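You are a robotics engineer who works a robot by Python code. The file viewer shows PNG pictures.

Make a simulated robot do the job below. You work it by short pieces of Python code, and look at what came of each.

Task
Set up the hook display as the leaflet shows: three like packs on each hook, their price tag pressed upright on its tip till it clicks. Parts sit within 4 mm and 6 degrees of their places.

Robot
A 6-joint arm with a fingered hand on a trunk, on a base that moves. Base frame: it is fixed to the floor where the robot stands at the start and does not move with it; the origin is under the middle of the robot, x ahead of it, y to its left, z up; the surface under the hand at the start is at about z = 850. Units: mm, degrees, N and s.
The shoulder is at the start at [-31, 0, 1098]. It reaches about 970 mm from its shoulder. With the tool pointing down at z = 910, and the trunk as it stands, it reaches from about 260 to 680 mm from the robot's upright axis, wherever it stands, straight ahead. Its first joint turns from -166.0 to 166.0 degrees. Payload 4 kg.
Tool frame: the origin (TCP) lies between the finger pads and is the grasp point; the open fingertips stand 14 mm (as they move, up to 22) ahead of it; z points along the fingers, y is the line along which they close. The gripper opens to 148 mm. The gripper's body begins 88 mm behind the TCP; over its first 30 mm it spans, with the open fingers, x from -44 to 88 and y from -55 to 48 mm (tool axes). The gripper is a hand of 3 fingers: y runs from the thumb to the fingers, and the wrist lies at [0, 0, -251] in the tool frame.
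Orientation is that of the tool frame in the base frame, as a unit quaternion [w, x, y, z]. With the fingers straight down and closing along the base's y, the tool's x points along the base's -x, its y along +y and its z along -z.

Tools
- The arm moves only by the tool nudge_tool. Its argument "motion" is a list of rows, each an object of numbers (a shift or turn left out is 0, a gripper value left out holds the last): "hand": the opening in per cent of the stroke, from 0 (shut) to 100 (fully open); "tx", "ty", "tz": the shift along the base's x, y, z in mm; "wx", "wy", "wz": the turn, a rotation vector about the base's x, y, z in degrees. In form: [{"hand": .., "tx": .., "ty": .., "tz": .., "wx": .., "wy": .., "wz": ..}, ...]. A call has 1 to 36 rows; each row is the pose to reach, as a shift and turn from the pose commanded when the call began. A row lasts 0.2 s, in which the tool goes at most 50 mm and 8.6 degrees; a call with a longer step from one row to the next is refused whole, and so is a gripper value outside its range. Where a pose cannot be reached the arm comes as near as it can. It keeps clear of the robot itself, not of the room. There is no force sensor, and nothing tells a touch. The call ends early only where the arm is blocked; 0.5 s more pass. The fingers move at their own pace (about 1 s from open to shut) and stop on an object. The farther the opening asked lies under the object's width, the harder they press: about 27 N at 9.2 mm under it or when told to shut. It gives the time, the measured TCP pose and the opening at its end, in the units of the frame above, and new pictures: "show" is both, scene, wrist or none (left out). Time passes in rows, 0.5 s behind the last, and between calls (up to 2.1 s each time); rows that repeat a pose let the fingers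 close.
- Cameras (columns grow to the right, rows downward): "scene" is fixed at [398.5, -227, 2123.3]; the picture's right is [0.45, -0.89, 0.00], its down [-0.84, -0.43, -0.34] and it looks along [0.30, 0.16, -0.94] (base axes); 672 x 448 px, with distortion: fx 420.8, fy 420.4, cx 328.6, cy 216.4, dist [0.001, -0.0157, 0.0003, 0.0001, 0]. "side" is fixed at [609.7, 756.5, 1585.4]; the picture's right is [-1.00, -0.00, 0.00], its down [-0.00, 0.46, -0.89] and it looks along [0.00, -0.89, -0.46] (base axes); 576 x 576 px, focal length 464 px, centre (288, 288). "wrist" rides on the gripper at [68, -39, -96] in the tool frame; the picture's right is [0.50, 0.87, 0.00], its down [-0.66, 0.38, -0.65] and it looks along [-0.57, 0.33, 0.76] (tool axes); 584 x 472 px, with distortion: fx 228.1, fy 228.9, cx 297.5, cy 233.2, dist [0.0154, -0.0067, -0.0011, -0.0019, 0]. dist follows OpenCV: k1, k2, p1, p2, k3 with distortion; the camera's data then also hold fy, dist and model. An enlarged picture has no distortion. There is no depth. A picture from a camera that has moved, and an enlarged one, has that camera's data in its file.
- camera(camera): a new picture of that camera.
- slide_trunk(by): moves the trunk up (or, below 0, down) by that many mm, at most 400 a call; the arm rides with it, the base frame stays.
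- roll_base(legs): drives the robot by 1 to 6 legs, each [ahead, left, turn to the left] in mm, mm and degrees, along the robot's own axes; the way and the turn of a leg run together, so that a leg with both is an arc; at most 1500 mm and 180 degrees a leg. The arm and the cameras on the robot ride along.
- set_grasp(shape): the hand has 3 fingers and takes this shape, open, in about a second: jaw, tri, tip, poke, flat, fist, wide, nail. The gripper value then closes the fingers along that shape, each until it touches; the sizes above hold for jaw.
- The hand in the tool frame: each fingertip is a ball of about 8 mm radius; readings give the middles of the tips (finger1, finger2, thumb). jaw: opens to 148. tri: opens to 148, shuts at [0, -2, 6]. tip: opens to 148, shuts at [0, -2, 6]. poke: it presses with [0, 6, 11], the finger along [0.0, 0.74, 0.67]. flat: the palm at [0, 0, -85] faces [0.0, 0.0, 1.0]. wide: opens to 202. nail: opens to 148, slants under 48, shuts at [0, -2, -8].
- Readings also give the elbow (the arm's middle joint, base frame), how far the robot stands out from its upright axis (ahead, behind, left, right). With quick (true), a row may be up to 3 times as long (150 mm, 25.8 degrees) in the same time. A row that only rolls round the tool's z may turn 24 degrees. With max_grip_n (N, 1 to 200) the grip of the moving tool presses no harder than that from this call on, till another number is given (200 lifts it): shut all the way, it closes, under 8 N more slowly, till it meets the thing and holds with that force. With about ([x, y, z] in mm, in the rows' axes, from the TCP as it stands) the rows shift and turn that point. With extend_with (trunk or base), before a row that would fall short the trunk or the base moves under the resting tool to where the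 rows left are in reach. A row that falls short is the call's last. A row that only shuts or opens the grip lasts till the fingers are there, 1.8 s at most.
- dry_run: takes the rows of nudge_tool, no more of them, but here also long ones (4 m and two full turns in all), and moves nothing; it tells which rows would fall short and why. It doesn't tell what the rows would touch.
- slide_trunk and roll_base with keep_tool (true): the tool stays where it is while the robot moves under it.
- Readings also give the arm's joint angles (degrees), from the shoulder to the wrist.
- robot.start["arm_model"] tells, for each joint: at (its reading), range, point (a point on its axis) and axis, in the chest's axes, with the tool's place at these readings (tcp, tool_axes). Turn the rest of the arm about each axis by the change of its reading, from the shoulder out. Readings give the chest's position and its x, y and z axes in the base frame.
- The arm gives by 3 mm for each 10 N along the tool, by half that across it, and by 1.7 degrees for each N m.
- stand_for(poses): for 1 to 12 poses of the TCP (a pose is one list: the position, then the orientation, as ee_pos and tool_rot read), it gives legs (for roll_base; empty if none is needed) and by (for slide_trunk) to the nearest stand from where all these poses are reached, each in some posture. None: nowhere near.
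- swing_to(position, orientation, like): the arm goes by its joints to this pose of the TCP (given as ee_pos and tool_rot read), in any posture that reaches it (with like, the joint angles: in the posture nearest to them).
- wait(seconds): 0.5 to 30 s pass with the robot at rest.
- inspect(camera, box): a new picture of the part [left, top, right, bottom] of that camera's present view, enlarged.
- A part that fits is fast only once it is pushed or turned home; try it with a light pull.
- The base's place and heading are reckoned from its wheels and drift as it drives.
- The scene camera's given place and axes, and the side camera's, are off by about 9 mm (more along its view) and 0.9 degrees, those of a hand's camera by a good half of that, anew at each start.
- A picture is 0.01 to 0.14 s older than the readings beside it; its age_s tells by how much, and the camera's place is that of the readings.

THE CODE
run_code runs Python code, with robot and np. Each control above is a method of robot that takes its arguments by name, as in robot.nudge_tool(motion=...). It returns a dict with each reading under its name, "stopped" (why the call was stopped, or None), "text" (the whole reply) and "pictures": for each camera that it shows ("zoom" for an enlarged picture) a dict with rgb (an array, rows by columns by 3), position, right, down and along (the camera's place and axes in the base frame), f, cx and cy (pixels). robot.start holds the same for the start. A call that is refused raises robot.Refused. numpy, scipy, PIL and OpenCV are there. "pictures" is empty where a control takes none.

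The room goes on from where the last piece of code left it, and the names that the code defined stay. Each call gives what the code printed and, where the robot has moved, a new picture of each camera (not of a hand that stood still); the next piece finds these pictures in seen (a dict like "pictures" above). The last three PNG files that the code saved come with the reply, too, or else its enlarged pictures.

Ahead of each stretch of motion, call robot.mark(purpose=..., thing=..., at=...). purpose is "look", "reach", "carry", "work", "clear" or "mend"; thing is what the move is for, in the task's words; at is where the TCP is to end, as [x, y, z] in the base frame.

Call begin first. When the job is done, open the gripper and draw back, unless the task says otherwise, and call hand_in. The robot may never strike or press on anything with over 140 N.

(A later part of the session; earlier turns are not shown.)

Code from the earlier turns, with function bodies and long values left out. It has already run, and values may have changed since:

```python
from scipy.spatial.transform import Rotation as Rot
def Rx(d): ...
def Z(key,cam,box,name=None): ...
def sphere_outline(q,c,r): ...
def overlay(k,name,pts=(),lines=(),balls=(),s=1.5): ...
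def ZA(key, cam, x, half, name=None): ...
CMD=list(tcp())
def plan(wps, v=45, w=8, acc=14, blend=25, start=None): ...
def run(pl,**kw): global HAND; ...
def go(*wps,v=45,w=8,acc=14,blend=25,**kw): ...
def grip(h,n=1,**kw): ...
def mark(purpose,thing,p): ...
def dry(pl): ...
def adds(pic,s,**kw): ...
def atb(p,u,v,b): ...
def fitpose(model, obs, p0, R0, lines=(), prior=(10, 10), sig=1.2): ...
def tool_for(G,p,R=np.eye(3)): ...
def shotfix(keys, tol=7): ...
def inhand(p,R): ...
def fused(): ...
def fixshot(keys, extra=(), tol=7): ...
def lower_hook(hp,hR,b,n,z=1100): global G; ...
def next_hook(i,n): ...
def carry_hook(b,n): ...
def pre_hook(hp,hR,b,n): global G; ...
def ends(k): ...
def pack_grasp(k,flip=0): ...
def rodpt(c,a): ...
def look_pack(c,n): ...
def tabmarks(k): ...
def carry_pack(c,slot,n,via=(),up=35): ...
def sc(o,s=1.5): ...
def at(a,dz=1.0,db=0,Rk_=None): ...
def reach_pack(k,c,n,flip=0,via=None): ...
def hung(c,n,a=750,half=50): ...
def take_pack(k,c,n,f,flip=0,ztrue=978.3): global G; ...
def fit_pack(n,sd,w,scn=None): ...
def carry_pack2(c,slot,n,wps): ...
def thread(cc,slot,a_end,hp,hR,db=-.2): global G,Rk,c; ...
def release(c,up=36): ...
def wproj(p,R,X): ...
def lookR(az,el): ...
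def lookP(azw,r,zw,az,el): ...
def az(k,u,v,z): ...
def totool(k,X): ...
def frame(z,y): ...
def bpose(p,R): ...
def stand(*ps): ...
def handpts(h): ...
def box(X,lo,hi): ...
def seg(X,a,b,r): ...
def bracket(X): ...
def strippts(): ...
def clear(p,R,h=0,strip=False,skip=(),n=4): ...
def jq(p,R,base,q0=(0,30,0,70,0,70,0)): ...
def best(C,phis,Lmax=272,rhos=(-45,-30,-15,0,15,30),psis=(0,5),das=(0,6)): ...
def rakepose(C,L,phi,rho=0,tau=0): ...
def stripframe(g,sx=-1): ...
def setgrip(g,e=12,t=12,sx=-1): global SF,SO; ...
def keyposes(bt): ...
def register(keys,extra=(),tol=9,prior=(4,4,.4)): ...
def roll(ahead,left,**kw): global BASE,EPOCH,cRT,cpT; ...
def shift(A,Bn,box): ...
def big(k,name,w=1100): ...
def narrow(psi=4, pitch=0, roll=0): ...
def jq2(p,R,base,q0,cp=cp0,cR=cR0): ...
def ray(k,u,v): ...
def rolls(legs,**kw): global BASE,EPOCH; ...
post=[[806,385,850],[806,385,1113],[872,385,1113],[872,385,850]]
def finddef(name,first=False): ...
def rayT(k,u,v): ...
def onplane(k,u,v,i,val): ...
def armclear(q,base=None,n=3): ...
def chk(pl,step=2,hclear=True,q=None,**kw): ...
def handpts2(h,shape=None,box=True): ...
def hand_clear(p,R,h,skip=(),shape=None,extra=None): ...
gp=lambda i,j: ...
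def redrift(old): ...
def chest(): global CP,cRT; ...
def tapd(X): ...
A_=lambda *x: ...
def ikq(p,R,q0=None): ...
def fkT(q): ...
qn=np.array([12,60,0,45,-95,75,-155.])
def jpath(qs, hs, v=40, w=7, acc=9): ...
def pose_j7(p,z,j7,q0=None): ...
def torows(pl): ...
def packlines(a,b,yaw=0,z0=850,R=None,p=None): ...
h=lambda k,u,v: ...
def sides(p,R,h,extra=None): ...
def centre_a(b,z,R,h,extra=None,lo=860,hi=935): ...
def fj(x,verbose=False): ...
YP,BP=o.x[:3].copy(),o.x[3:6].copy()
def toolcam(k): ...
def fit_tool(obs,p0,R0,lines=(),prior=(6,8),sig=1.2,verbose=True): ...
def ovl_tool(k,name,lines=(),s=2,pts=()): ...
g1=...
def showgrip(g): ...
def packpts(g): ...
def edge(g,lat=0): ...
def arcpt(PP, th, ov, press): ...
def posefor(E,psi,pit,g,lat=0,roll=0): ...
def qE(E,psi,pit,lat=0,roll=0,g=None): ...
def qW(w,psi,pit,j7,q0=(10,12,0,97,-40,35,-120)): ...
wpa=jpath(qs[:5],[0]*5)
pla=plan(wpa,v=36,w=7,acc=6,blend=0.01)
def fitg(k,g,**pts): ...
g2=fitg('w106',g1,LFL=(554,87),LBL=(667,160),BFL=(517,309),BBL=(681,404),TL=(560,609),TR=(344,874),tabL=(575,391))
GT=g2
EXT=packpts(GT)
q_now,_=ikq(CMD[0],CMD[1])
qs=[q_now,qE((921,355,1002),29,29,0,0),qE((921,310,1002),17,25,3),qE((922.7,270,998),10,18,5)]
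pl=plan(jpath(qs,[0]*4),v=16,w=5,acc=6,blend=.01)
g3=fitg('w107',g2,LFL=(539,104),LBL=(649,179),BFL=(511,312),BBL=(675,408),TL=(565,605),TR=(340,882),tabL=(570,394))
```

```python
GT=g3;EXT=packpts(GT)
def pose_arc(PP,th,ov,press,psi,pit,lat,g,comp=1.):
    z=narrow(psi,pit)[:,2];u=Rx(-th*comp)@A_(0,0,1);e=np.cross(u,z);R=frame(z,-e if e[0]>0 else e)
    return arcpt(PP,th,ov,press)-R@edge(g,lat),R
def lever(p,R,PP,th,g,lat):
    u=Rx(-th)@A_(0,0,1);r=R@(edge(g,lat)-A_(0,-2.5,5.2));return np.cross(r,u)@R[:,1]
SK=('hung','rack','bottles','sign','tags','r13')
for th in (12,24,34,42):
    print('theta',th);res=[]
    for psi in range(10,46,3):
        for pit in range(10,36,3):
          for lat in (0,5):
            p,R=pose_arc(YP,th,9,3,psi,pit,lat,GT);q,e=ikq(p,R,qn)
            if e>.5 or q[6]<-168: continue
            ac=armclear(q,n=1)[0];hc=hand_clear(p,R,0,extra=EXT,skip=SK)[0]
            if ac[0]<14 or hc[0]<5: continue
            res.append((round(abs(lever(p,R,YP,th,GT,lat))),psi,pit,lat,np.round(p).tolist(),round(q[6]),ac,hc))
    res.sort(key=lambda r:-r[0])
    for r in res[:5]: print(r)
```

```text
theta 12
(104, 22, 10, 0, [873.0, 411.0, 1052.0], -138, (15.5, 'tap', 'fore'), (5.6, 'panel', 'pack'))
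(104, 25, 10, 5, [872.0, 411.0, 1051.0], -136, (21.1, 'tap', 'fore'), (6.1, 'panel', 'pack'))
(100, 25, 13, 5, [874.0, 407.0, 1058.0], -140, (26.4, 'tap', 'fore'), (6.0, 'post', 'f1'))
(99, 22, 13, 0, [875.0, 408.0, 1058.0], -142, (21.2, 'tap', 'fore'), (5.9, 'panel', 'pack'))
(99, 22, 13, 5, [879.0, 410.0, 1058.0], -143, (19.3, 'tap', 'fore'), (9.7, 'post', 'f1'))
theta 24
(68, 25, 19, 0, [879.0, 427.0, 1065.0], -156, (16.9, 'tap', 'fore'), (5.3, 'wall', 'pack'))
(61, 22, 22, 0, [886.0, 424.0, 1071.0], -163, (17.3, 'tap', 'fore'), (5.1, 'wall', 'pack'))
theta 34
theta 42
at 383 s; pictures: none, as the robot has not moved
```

```python
def stroke(PP,ov,tab,g,comp):
    tab=np.array(tab,float)
    def pose(th):
        pr,psi,pit,lat=[np.interp(th,tab[:,0],tab[:,i]) for i in range(1,5)];return pose_arc(PP,th,ov,pr,psi,pit,lat,g,comp)
    return pose
tabY=[(0,4,11,17,5),(6,5,14,18,4),(14,6.5,18,21,2),(26,7,24,24,0),(35,6,29,25,0),(42,0,33,25,0),(48,-20,37,26,0),(50,-40,40,30,0)]
poseY=stroke(YP,9,tabY,GT,.25)
ths=[1.2,4.5,11,21,33,43,48,50]
plY=[(*poseY(t),0.) for t in ths];chk([(*poseY(0),0.)]+plY,1,extra=EXT,skip=SK)
print([round(lever(*poseY(t),YP,t,GT,0)) for t in ths],[round(np.linalg.norm(plY[i+1][0]-plY[i][0])) for i in range(len(plY)-1)],[round(np.degrees(Rot.from_matrix(plY[i+1][1]@plY[i][1].T).magnitude()),1) for i in range(len(plY)-1)])
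mark('work','tip the yellow pack toward the mouth of the gap',plY[-1][0])
p,R=poseY(0);go((p+A_(0,0,7),R,0,6),(p,R,0,3),acc=4,blend=2);fused()
Z('w109','wrist',[240,80,370,290]);ovl_tool('w109','a.png',packlines(0,0,R=g3[1],p=g3[0]))
```

```text
0 [ 899.  382. 1065.] [   6   47   64  -82   66 -154] 0.0 [(29.4, 'tap', 'fore'), (60.1, 'wall', 'wrist')] [(2.2, 'post', 'f1'), (3.5, 'panel', 'f1')]
1 [ 898.  384. 1065.] [   6   46   65  -83   65 -154] 0.0 [(28.4, 'tap', 'fore'), (63.5, 'wall', 'wrist')] [(2.3, 'post', 'f1'), (3.5, 'panel', 'f1')]
2 [ 894.  390. 1066.] [   6   44   69  -84   64 -153] 0.0 [(26.8, 'tap', 'fore'), (72.8, 'wall', 'wrist')] [(2.8, 'post', 'f1'), (4.1, 'panel', 'f1')]
3 [ 888.  399. 1069.] [   6   40   74  -84   60 -153] 0.0 [(27.1, 'tap', 'fore'), (90.6, 'wall', 'wrist')] [(4.9, 'post', 'f1'), (6.6, 'panel', 'f1')]
4 [ 880.  413. 1070.] [   6   36   82  -85   54 -153] 0.0 [(28.5, 'tap', 'fore'), (115.7, 'wall', 'wrist')] [(9.8, 'post', 'pack'), (10.6, 'panel', 'pack')]
5 [ 872.  430. 1065.] [   6   31   89  -90   48 -153] 0.0 [(28.4, 'tap', 'fore'), (144.5, 'wall', 'wrist')] [(10.5, 'wall', 'pack'), (11.7, 'post', 'pack')]
6 [ 866.  451. 1061.] [   5   28   96  -96   44 -151] 0.0 [(22.5, 'tap', 'fore'), (169.0, 'wall', 'wrist')] [(6.5, 'wall', 'pack'), (19.3, 'post', 'pack')]
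7 [ 863.  469. 1066.] [   4   26   99  -98   42 -152] 0.0 [(18.3, 'tap', 'wrist'), (181.5, 'wall', 'wrist')] [(4.0, 'wall', 'pack'), (30.0, 'post', 'pack')]
8 [ 864.  480. 1082.] [   5   23   98  -90   37 -163] 0.0 [(21.0, 'tap', 'wrist'), (185.0, 'wall', 'wrist')] [(-0.3, 'wall', 'pack'), (41.1, 'post', 'pack')]
[108, 102, 88, 64, 38, 21, 13, 6] [7, 12, 16, 20, 22, 19, 19] [np.float64(1.8), np.float64(4.1), np.float64(6.3), np.float64(7.9), np.float64(7.3), np.float64(4.4), np.float64(5.6)]
t 383.9 rows 5 tcp [ 898.92  381.68 1063.1 ] err [ 0.04 -0.21 -1.69] [-0.29 -0.17 -0.09] gap 2.4 tips [[5.2, 3.7, 4.8], [-5.2, 3.7, 5.6], [0.3, -8.4, 5.6]] q [   6.   47.    0.   64.  -83.   66. -154.]
read-CMD [ 0.04 -0.21 -1.69] cam-CMD [ 1.78 -1.01  0.51]
at 384 s; pictures: scene, wrist, side, a.png
```

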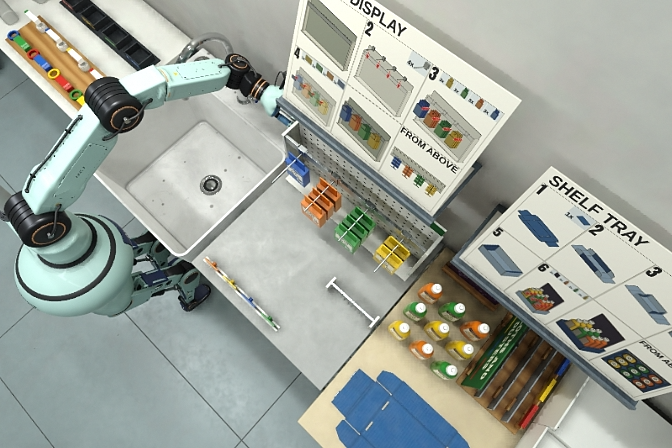

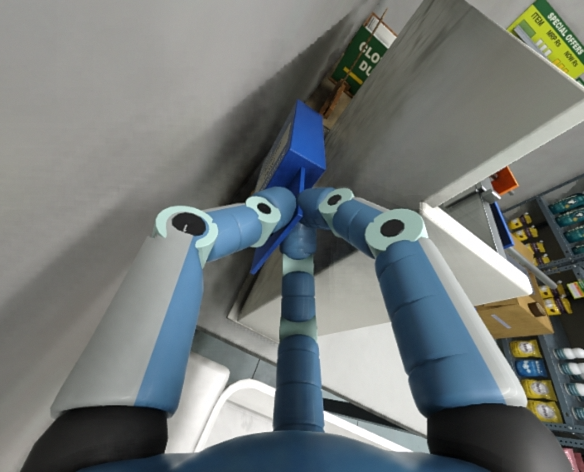

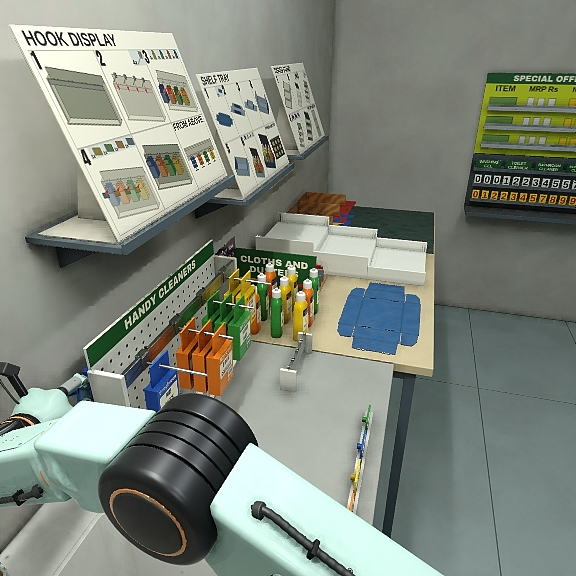

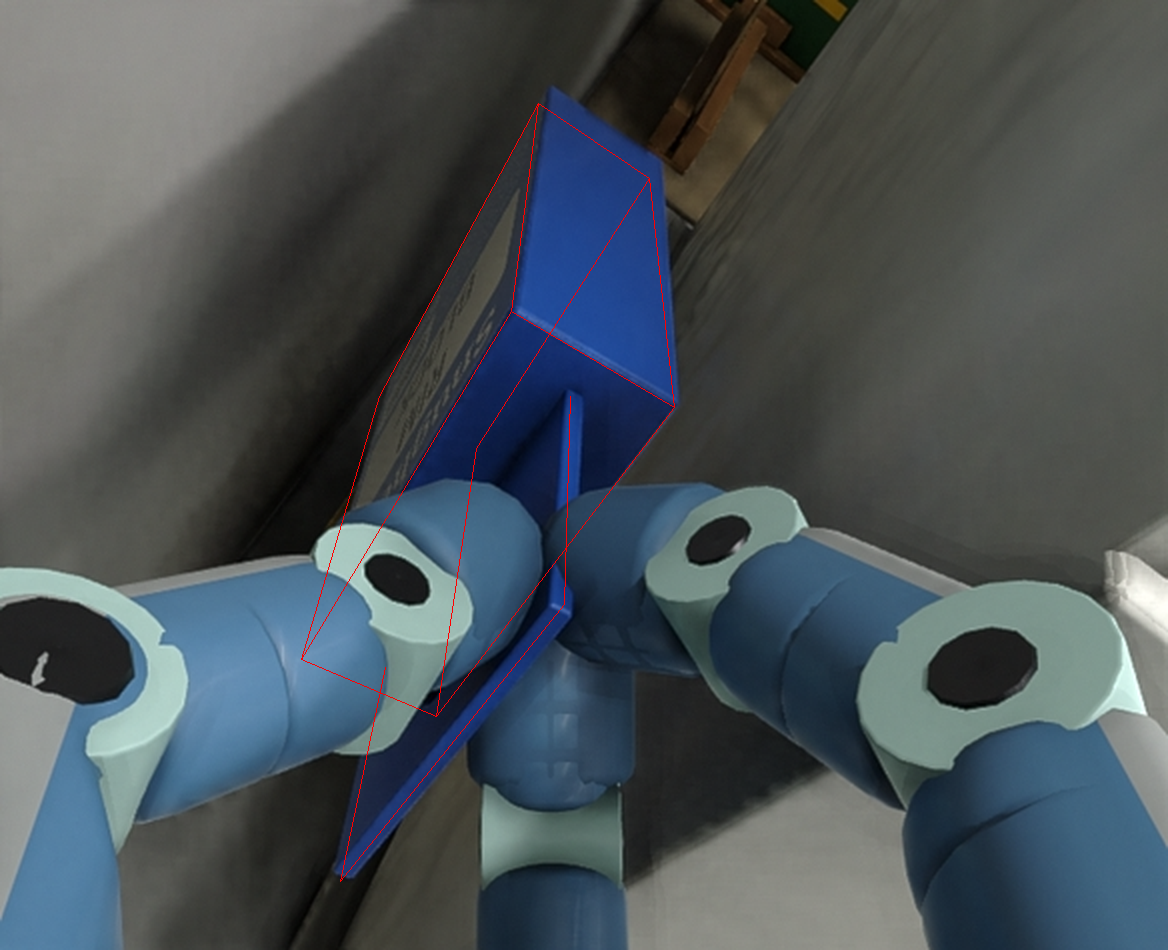

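```python
NIP=A_(0,-2.5,5.2)
def gup(g,deg):
    Rr=Rot.from_rotvec(np.radians(deg)*A_(0,1,0)).as_matrix();return NIP+Rr@(g[0]-NIP),Rr@g[1]
showgrip(gup(g3,2))
def stroke(PP,ov,tab,g,comp):
    tab=np.array(tab,float)
    def pose(th):
        pr,psi,pit,lat,rho,o2=[np.interp(th,tab[:,0],tab[:,i]) for i in range(1,7)];return pose_arc(PP,th,ov+o2,pr,psi,pit,lat,gup(g,rho),comp)
    return pose
tabY=[(0,0,11,17,5,2,0),(5,0,13.5,18.5,4.5,3.3,0),(14,0,18,22,3.5,4.8,0),(26,0.3,23,25.5,2,6.3,0),(35,.5,27,27,1,6.8,0),(42,-3,30,28,-2,6.8,0),(47,-22,33,29,-9,6.8,0),(48,-42,35,31,-14,6.8,0)]
poseY=stroke(YP,11,tabY,g3,.15)
print(poseY(0)[0]-CMD[0])
ths=[1.2,4.5,11,21,33,42,47,48]
plY=[(*poseY(t),0.) for t in ths];chk(plY,1,extra=packpts(gup(g3,6.8)),skip=SK)
print([round(lever(*poseY(t),YP,t,gup(g3,5),0)) for t in ths],[round(np.linalg.norm(plY[i+1][0]-plY[i][0])) for i in range(len(plY)-1)],[round(np.degrees(Rot.from_matrix(plY[i+1][1]@plY[i][1].T).magnitude()),1) for i in range(len(plY)-1)])
```

```text
axis in hand: up(+x) 6.3 deg, to thumb 0.3 deg; roll -1.7 nip in pack [ 2.1 21.3  7.7] far low edge [-42.9  -6.9 136.6] far top edge [ 28.5  -4.8 128.7]
[-0.54  0.79  0.1 ]
0 [ 897.  385. 1065.] [   6   46   66  -83   65 -154] 0.0 [(27.7, 'tap', 'fore'), (64.0, 'wall', 'wrist')] [(2.4, 'post', 'f1'), (3.7, 'panel', 'f1')]
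1 [ 894.  392. 1066.] [   6   44   69  -83   64 -153] 0.0 [(26.2, 'tap', 'fore'), (73.3, 'wall', 'wrist')] [(3.5, 'post', 'f1'), (5.0, 'panel', 'f1')]
2 [ 887.  403. 1069.] [   6   40   75  -83   60 -153] 0.0 [(25.4, 'tap', 'fore'), (91.1, 'wall', 'wrist')] [(7.6, 'post', 'f1'), (9.2, 'panel', 'f1')]
3 [ 879.  420. 1069.] [   5   36   81  -83   55 -154] 0.0 [(23.5, 'tap', 'fore'), (113.7, 'wall', 'wrist')] [(12.4, 'post', 'pack'), (13.1, 'panel', 'pack')]
4 [ 870.  440. 1063.] [   5   32   88  -85   49 -154] 0.0 [(19.4, 'tap', 'fore'), (138.6, 'wall', 'wrist')] [(14.5, 'wall', 'pack'), (15.1, 'post', 'pack')]
5 [ 863.  453. 1057.] [   5   29   93  -88   46 -153] 0.0 [(15.9, 'tap', 'wrist'), (157.7, 'wall', 'wrist')] [(14.7, 'wall', 'pack'), (18.0, 'post', 'pack')]
6 [ 854.  468. 1065.] [   4   26   97  -89   43 -154] 0.0 [(9.4, 'tap', 'wrist'), (175.1, 'wall', 'wrist')] [(18.4, 'wall', 'pack'), (21.8, 'post', 'pack')]
7 [ 849.  477. 1081.] [   4   23   98  -85   41 -159] 0.0 [(13.3, 'tap', 'wrist'), (184.2, 'wall', 'wrist')] [(20.1, 'wall', 'pack'), (25.6, 'post', 'pack')]
[115, 109, 95, 71, 43, 23, 13, 9] [8, 13, 19, 22, 17, 19, 18] [np.float64(2.0), np.float64(4.2), np.float64(5.7), np.float64(6.4), np.float64(4.8), np.float64(3.7), np.float64(3.0)]
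at 384 s; pictures: none, as the robot has not moved
```

```python
tabY=[(0,0,11,17,5,2,0),(5,0,13.5,18.5,4.5,3.3,0),(14,0,18,22,3.5,4.8,0),(26,0.3,23,26,2,6.3,0),(35,.5,27,28,1,6.8,0),(42,-3,30.5,30,-2,6.8,0),(46,-22,34,32.5,-8,6.8,0),(47,-42,37,34,-12,6.8,0)]
poseY=stroke(YP,11,tabY,g3,.15)
ths=[1.2,4.5,11,21,33,42,46,47]
plY=[(*poseY(t),0.) for t in ths];chk(plY[4:],1,extra=packpts(gup(g3,6.8)),skip=SK)
run(plY+[plY[-1]]*2)
Z('w110','wrist',[240,80,370,290]);ovl_tool('w110','a.png',packlines(0,0,R=g3[1],p=g3[0]))
Z('w110b','wrist',[150,40,450,340],'b.png')
```

```text
0 [ 871.  438. 1064.] [   5   31   87  -83   49 -155] 0.0 [(22.7, 'tap', 'fore'), (137.5, 'wall', 'wrist')] [(14.0, 'wall', 'pack'), (15.1, 'post', 'pack')]
1 [ 864.  450. 1061.] [   5   28   92  -84   44 -157] 0.0 [(21.6, 'tap', 'wrist'), (156.9, 'wall', 'wrist')] [(13.3, 'wall', 'pack'), (17.5, 'post', 'pack')]
2 [ 857.  461. 1073.] [   6   25   95  -82   40 -163] 0.0 [(23.4, 'tap', 'wrist'), (172.5, 'wall', 'wrist')] [(14.9, 'wall', 'pack'), (20.9, 'post', 'pack')]
3 [ 852.  469. 1088.] [   6   22   96  -79   37 -168] 0.0 [(30.3, 'tap', 'wrist'), (185.1, 'wall', 'wrist')] [(15.5, 'wall', 'pack'), (25.7, 'post', 'pack')]
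t 386.1 rows 10 tcp [ 849.45  469.84 1084.9 ] err [-2.15  0.59 -2.9 ] [-0.12  0.02  0.13] gap 2.9 tips [[6.2, 2.8, 5.0], [-5.2, 3.7, 5.6], [0.3, -8.4, 5.6]] q [   6.   21.    0.   97.  -80.   37. -168.]
at 386 s; pictures: scene, wrist, side, a.png, b.png
```

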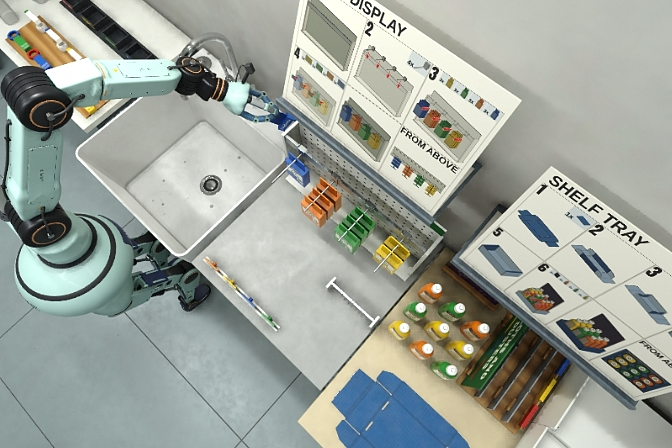

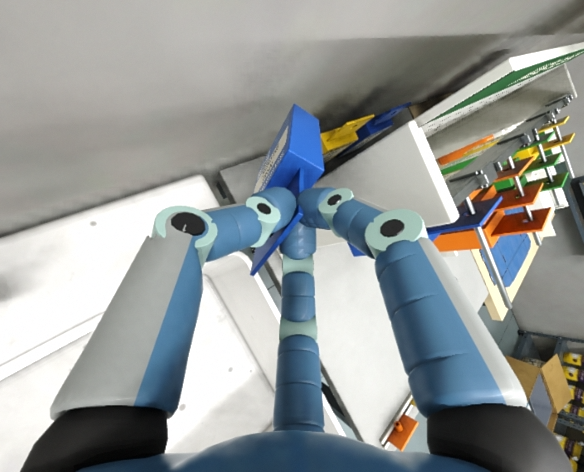

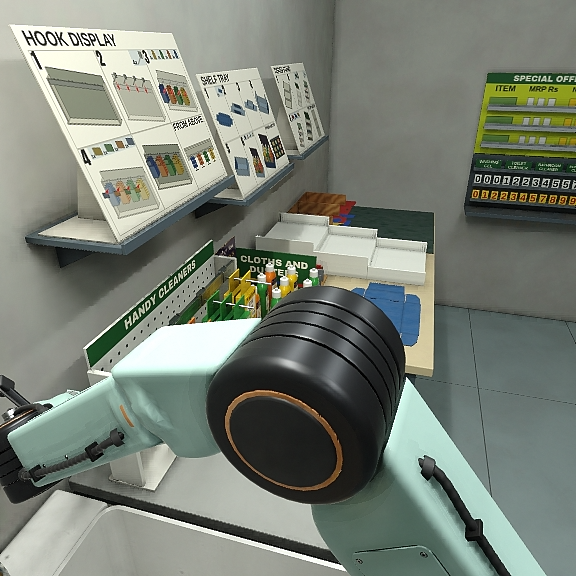

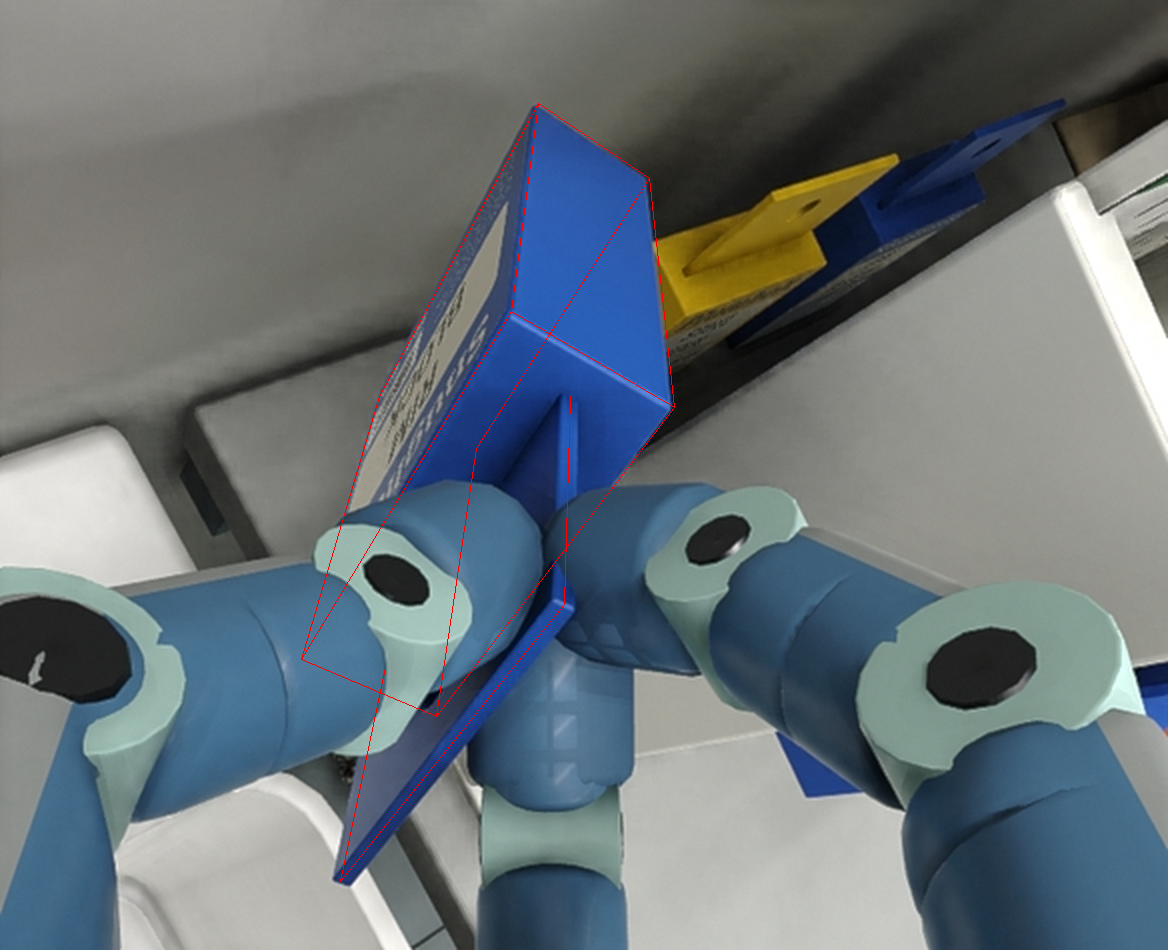

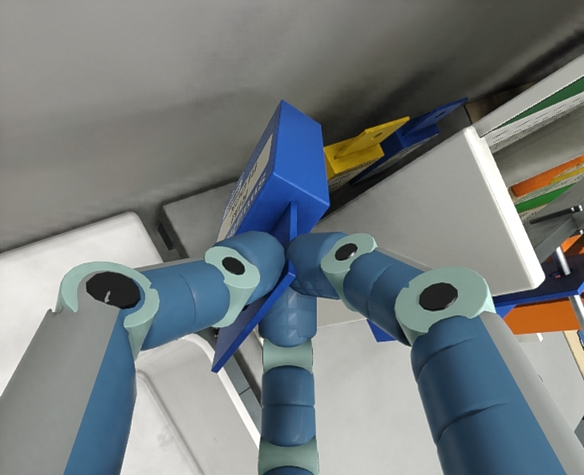

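```python
overlay('w110','a.png',lines=packlines(*YP)+packlines(*BP)+[post],s=2)
g4=fitg('w110',g3,LFL=(535,106),LBL=(646,181),BFL=(510,313),BBL=(672,407),TL=(567,604),TR=(340,882),tabL=(568,394))
print('Y',onplane(*h('w110',775,193),2,983.6),onplane(*h('w110',895,157),2,983.6),'B',onplane(*h('w110',975,132),2,983.6),onplane(*h('w110',1062,101),2,983.6))
tabY=[(0,0,11,21,5,13,0),(5,0,13.5,22.5,4.5,13.5,0),(14,0,18,25,3.5,13.5,0),(26,0,23,28,2,12,0),(35,0,27,29.5,1,10,0),(42,-2,30.5,31,-2,8,0),(46,-22,34,33,-8,4,0),(47,-42,37,34,-12,0,0)]
poseY=stroke(YP,7,tabY,g4,.15)
ths=[0,1.2,4.5,11,21,33,42,46,47]
q=None
for t in ths:
    rho=np.interp(t,[r[0] for r in tabY],[r[5] for r in tabY]);q=chk([(*poseY(t),0.)],1,q=q,extra=packpts(gup(g4,rho)),skip=SK);print('   L',round(lever(*poseY(t),YP,t,gup(g4,rho),0)))
```

```text
in hand [-20.7  -5.3  14.6] dx [-0.1 -0.   0.1  0.2 -0.3  0.1] rms 0.55 sd [0.3 0.2 0.5 0.2 0.2 0.4]
axis in hand: up(+x) 4.0 deg, to thumb 0.5 deg; roll -1.7 nip in pack [ 2.  21.4  7.9] far low edge [-48.2  -7.5 135. ] far top edge [ 23.4  -5.2 130. ]
Y [923.79 274.97 983.6 ] [923.03 217.86 983.6 ] B [922.75 173.   983.6 ] [923.65 115.6  983.6 ]
0 [ 896.  395. 1052.] [   6   46   65  -78   65 -156] 0.0 [(23.3, 'tap', 'fore'), (61.9, 'wall', 'wrist')] [(7.3, 'post', 'f1'), (8.8, 'panel', 'f1')]
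   L 122
0 [ 895.  397. 1052.] [   5   46   66  -78   64 -155] 0.0 [(22.7, 'tap', 'fore'), (65.4, 'wall', 'wrist')] [(7.9, 'post', 'f1'), (9.4, 'panel', 'f1')]
   L 120
0 [ 891.  403. 1054.] [   5   43   69  -79   62 -155] 0.0 [(22.6, 'tap', 'fore'), (74.7, 'wall', 'wrist')] [(9.9, 'post', 'f1'), (11.5, 'panel', 'f1')]
   L 115
0 [ 884.  414. 1057.] [   5   40   75  -79   59 -155] 0.0 [(21.3, 'tap', 'fore'), (92.5, 'wall', 'wrist')] [(14.8, 'post', 'f1'), (16.5, 'panel', 'f1')]
   L 103
0 [ 876.  429. 1060.] [   5   35   81  -80   54 -156] 0.0 [(19.8, 'tap', 'fore'), (115.0, 'wall', 'wrist')] [(12.8, 'post', 'pack'), (13.4, 'panel', 'pack')]
   L 81
0 [ 869.  444. 1059.] [   5   31   87  -81   48 -157] 0.0 [(20.2, 'tap', 'fore'), (138.3, 'wall', 'wrist')] [(15.1, 'wall', 'pack'), (16.4, 'post', 'pack')]
   L 49
0 [ 863.  452. 1058.] [   5   28   92  -83   43 -158] 0.0 [(20.9, 'tap', 'wrist'), (156.5, 'wall', 'wrist')] [(13.3, 'wall', 'pack'), (18.6, 'post', 'pack')]
   L 23
0 [ 860.  458. 1076.] [   6   25   93  -80   40 -165] 0.0 [(25.4, 'tap', 'wrist'), (168.8, 'wall', 'wrist')] [(12.5, 'wall', 'pack'), (22.5, 'post', 'pack')]
   L 4
0 [ 860.  462. 1096.] [   7   22   94  -76   37 -172] 0.0 [(36.0, 'tap', 'wrist'), (177.4, 'wall', 'wrist')] [(10.7, 'wall', 'pack'), (27.6, 'post', 'pack')]
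   L -5
at 386 s; pictures: a.png
```

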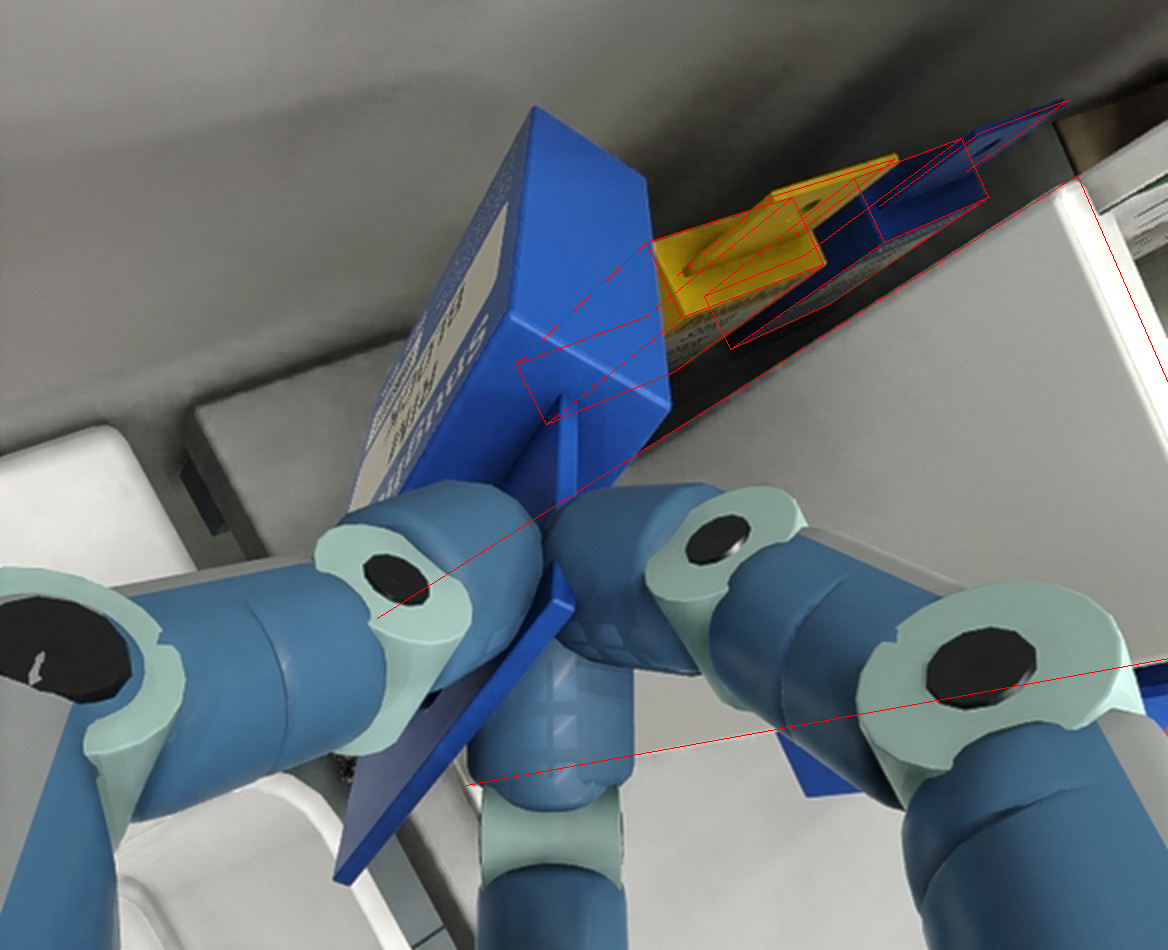

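```python
tabY=[(0,0,11,21,5,13,0),(5,0,13.5,22.5,4.5,13.5,0),(14,0,18,25.5,3.5,14,0),(26,0,23,29,2,14,0),(35,0,27,31,1,13.5,0),(42,-1,30.5,32,-1,12,0)]
poseY=stroke(YP,7.5,tabY,g4,.15)
GT=g4;EXT=packpts(GT)
E0=arcpt(YP,0,7.5,0)
wps=[posefor(A_(921,355,1004),29,29,g4,0)+(0,20),posefor(A_(921,310,1003),17,25,g4,3)+(0,18),posefor(E0+A_(0,3,13),10.5,19,g4,5)+(0,14),posefor(E0,10.5,18,g4,5)+(0,6)]
wps+=[posefor(E0,10.5+.5*t,18+3*t,gup(g4,13*t),5)+(0,8) for t in (.33,.66,1)]
pl=plan(wps,w=5,acc=5,blend=4);print(len(pl));chk(pl[:-5],extra=EXT,skip=SK)
run(pl);fused()
Z('w111','wrist',[240,60,370,270]);g_=gup(g4,13);ovl_tool('w111','a.png',packlines(0,0,R=g_[1],p=g_[0]))
```

```text
16
0 [ 853.  467. 1090.] [   6   22   96  -79   38 -167] 0.0 [(29.9, 'tap', 'wrist'), (182.7, 'wall', 'wrist')] [(18.9, 'wall', 'pack'), (23.9, 'post', 'pack')]
2 [ 860.  451. 1100.] [   6   24   92  -79   41 -165] 0.0 [(30.6, 'tap', 'wrist'), (168.4, 'wall', 'wrist')] [(16.2, 'wall', 'pack'), (18.7, 'post', 'pack')]
4 [ 873.  427. 1110.] [   6   29   84  -77   49 -162] 0.0 [(30.4, 'tap', 'wrist'), (137.0, 'wall', 'wrist')] [(12.4, 'post', 'pack'), (13.0, 'panel', 'pack')]
6 [ 887.  406. 1104.] [   6   36   72  -75   58 -162] 0.0 [(35.6, 'tap', 'fore'), (94.3, 'wall', 'wrist')] [(9.4, 'post', 'f1'), (10.9, 'panel', 'f1')]
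8 [ 897.  388. 1090.] [   6   44   64  -78   65 -159] 0.0 [(32.5, 'tap', 'fore'), (65.1, 'wall', 'wrist')] [(4.5, 'post', 'f1'), (4.9, 'panel', 'f1')]
10 [ 900.  383. 1079.] [   6   46   62  -80   66 -158] 0.0 [(31.1, 'tap', 'fore'), (58.0, 'wall', 'wrist')] [(3.1, 'post', 'f1'), (4.4, 'panel', 'f1')]
t 389.6 rows 16 tcp [ 895.4   393.79 1048.9 ] err [-0.76 -0.74 -2.7 ] [-0.27  0.09 -0.07] gap 2.9 tips [[6.2, 2.8, 5.0], [-5.2, 3.7, 5.6], [0.3, -8.4, 5.6]] q [   6.   46.    0.   65.  -79.   65. -155.]
read-CMD [-0.76 -0.74 -2.7 ] cam-CMD [ 0.59 -2.97 -1.43]
at 390 s; pictures: scene, wrist, side, a.png
```

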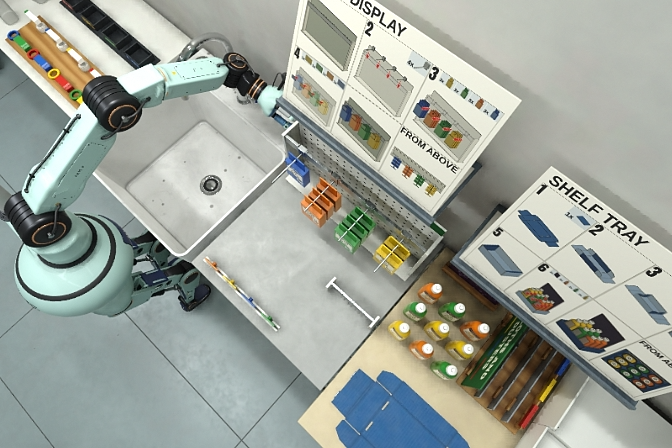

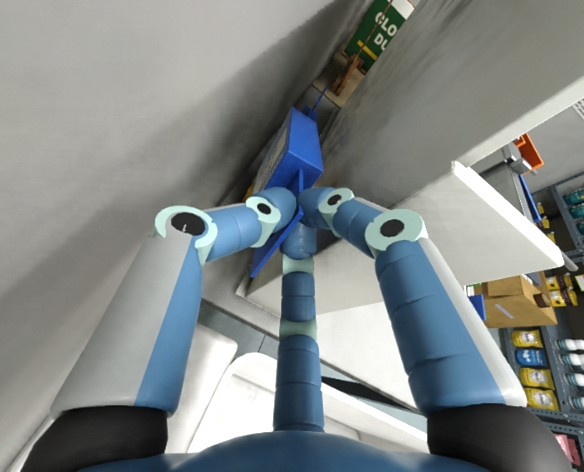

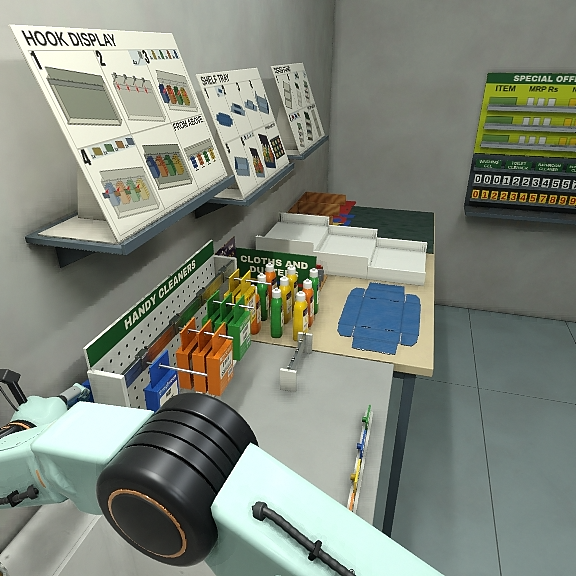

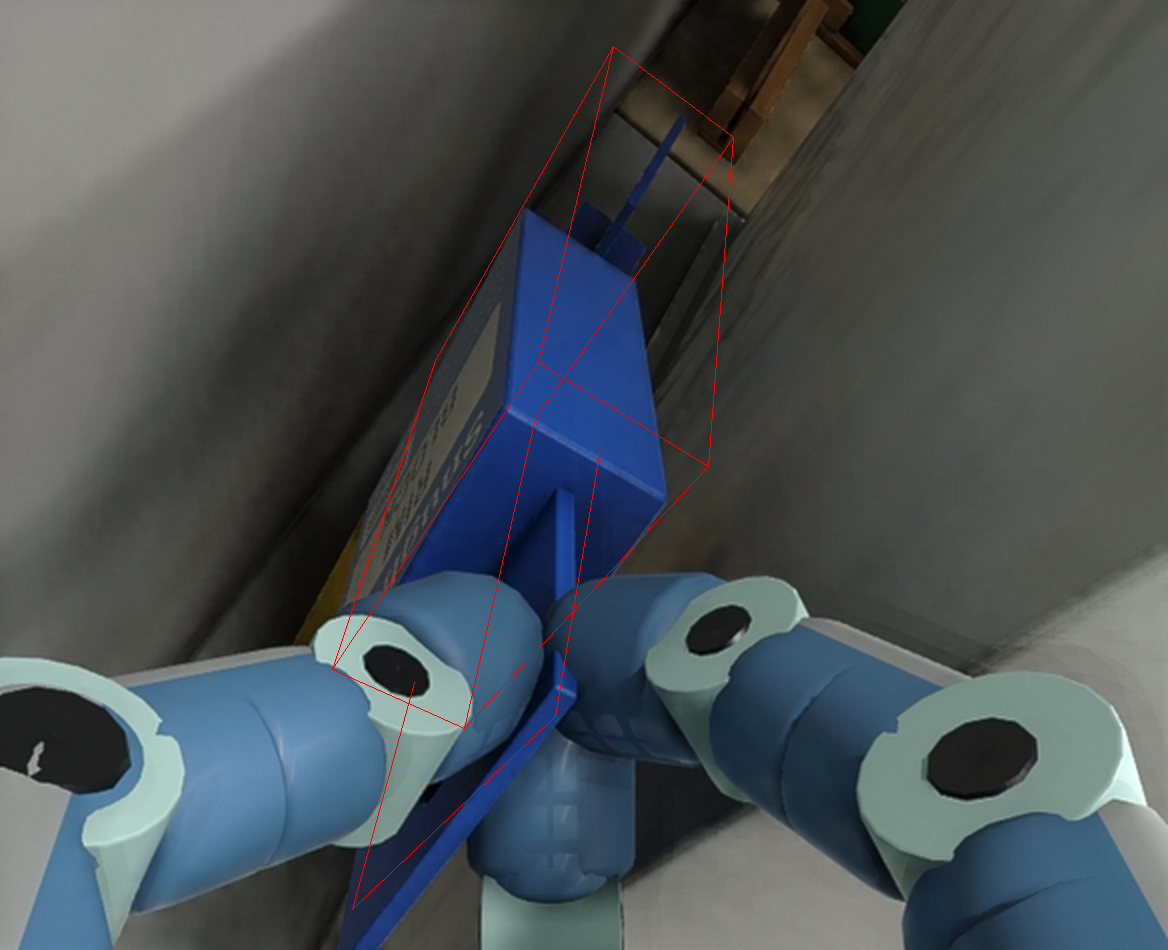

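```python
g5=fitg('w111',g4,LFL=(525,209),LBL=(635,282),BFL=(507,408),BBL=(667,498),TL=(568,690),tabL=(565,489))
print('edge now',CMD[0]+CMD[1]@edge(g5,5),'E0',E0)
Z('w111b','wrist',[215,120,315,230]);overlay('w111b','a.png',lines=packlines(*YP),s=2)
Z('w111c','wrist',[150,150,330,330]);overlay('w111c','b.png',lines=packlines(*YP),s=2)
for x in pl[-8:]: print(np.round(x[0],1),np.round(x[0]+x[1]@edge(g4,5),1))
```

```text
in hand [-21.1  -4.7  15. ] dx [-0.5  0.5  0.4  0.3 -1.3 -0.6] rms 0.48 sd [0.5 0.6 1.1 0.2 0.2 0.9]
axis in hand: up(+x) 2.7 deg, to thumb 0.8 deg; roll -1.2 nip in pack [ 1.6 21.6  8.8] far low edge [-51.4  -7.2 134.7] far top edge [ 20.3  -5.6 131.3]
edge now [918.8  289.55 955.2 ] E0 [922.75 270.64 983.8 ]
[ 897.5  387.6 1089.7] [922.2 280.2 997.9]
[ 899.7  383.4 1084.8] [922.6 273.6 995.4]
[ 899.8  382.5 1079.1] [922.8 272.2 990.4]
[ 899.7  382.1 1073.3] [922.7 271.1 985.4]
[ 898.9  384.8 1067.4] [922.  274.7 978.4]
[ 897.7  389.1 1060.9] [920.9 280.6 970. ]
[ 896.6  392.9 1054.5] [919.8 285.9 961.8]
[ 896.2  394.5 1051.6] [919.3 288.3 958.1]
at 390 s; pictures: a.png, b.png
```

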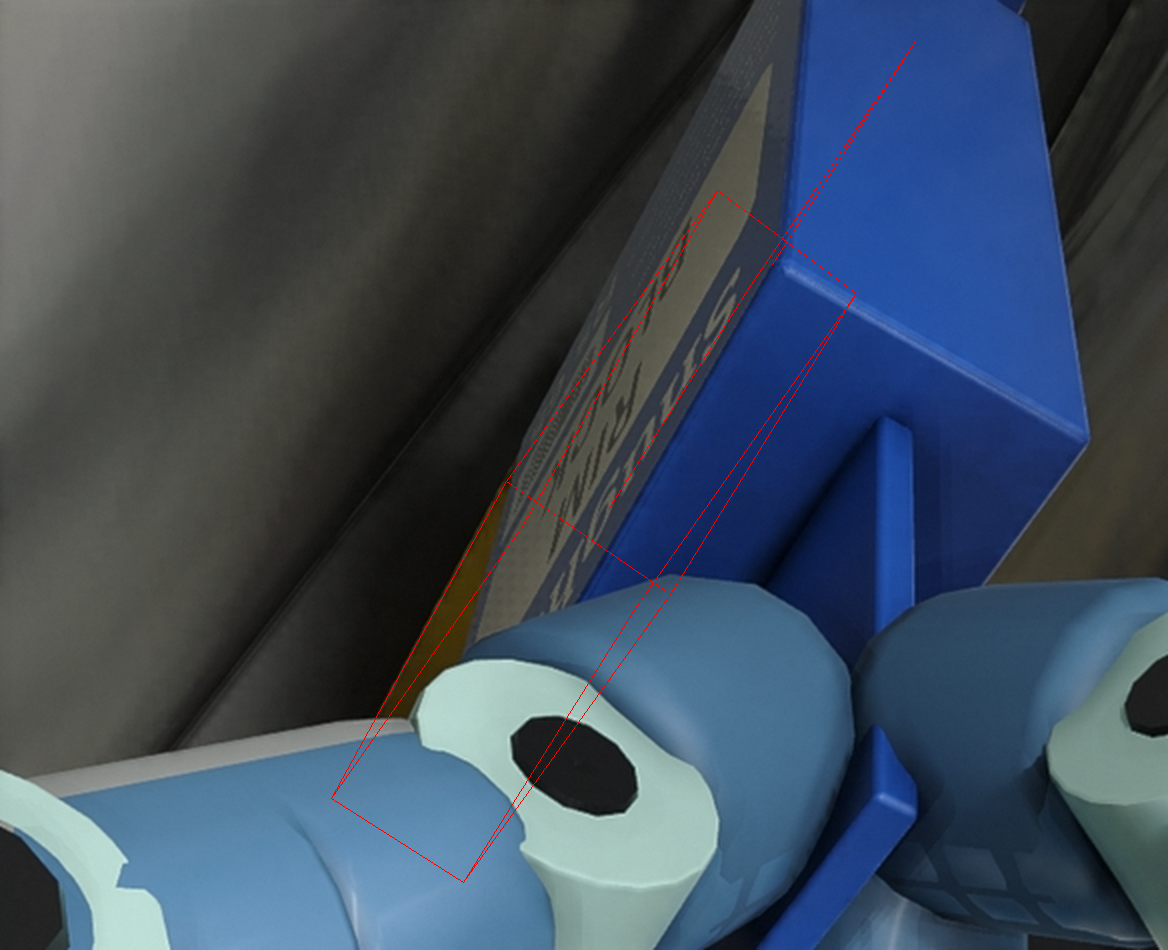

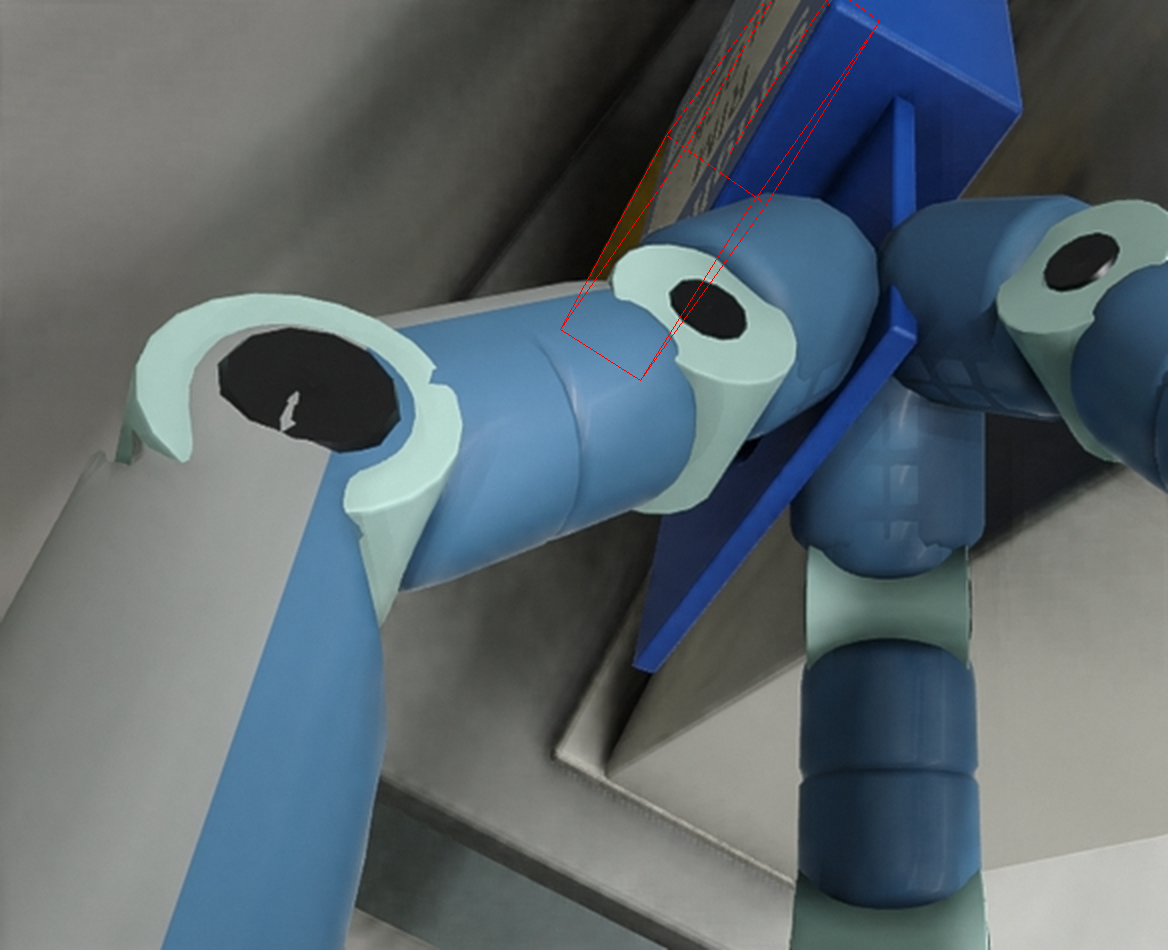

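```python
g5e=gup(g5,-.6);GT=g5e;EXT=packpts(GT)
E0=arcpt(YP,0,14,0)
wps=[posefor(A_(920.5,287,998),11,19,g5e,5)+(0,20),posefor(E0+A_(0,0,12),9.5,17,g5e,5)+(0,14),posefor(E0,9.5,17,g5e,5)+(0,7),posefor(E0,9.5,17,gup(g5e,2),5)+(0,7)]
wps+=[posefor(E0,9.5+.5*t,17+3*t,gup(g5e,2+11*t),5)+(0,9) for t in (.5,1)]
pl=plan(wps,w=5,acc=6,blend=4);print(len(pl));chk(pl[:-4],extra=EXT,skip=SK)
run(pl);fused()
Z('w112','wrist',[240,60,370,270]);g_=gup(g5e,13);ovl_tool('w112','a.png',packlines(0,0,R=g_[1],p=g_[0]))
```

```text
11
0 [ 896.  395. 1056.] [   6   46   65  -78   65 -156] 0.0 [(23.6, 'tap', 'fore'), (62.0, 'wall', 'wrist')] [(7.1, 'post', 'f1'), (8.6, 'panel', 'f1')]
2 [ 897.  394. 1081.] [   5   45   64  -79   66 -158] 0.0 [(24.7, 'tap', 'fore'), (62.3, 'wall', 'wrist')] [(7.9, 'post', 'f1'), (9.3, 'panel', 'f1')]
4 [ 901.  379. 1087.] [   6   47   61  -80   67 -158] 0.0 [(31.9, 'tap', 'fore'), (54.9, 'wall', 'wrist')] [(3.9, 'panel', 'f1'), (4.7, 'post', 'f1')]
6 [ 902.  375. 1076.] [   7   48   60  -81   67 -157] 0.0 [(33.5, 'tap', 'fore'), (52.2, 'wall', 'wrist')] [(1.4, 'post', 'f1'), (2.4, 'panel', 'f1')]
t 392.1 rows 11 tcp [ 898.83  387.87 1053.4 ] err [ 0.2  -0.49 -0.38] [-0.18  0.03 -0.13] gap 2.9 tips [[4.5, 3.0, 5.8], [-5.2, 3.7, 5.6], [0.3, -8.4, 5.6]] q [   6.   48.    0.   62.  -79.   66. -156.]
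read-CMD [ 0.2  -0.49 -0.38] cam-CMD [-0.58 -2.29  0.1 ]
at 392 s; pictures: scene, wrist, side, a.png
```

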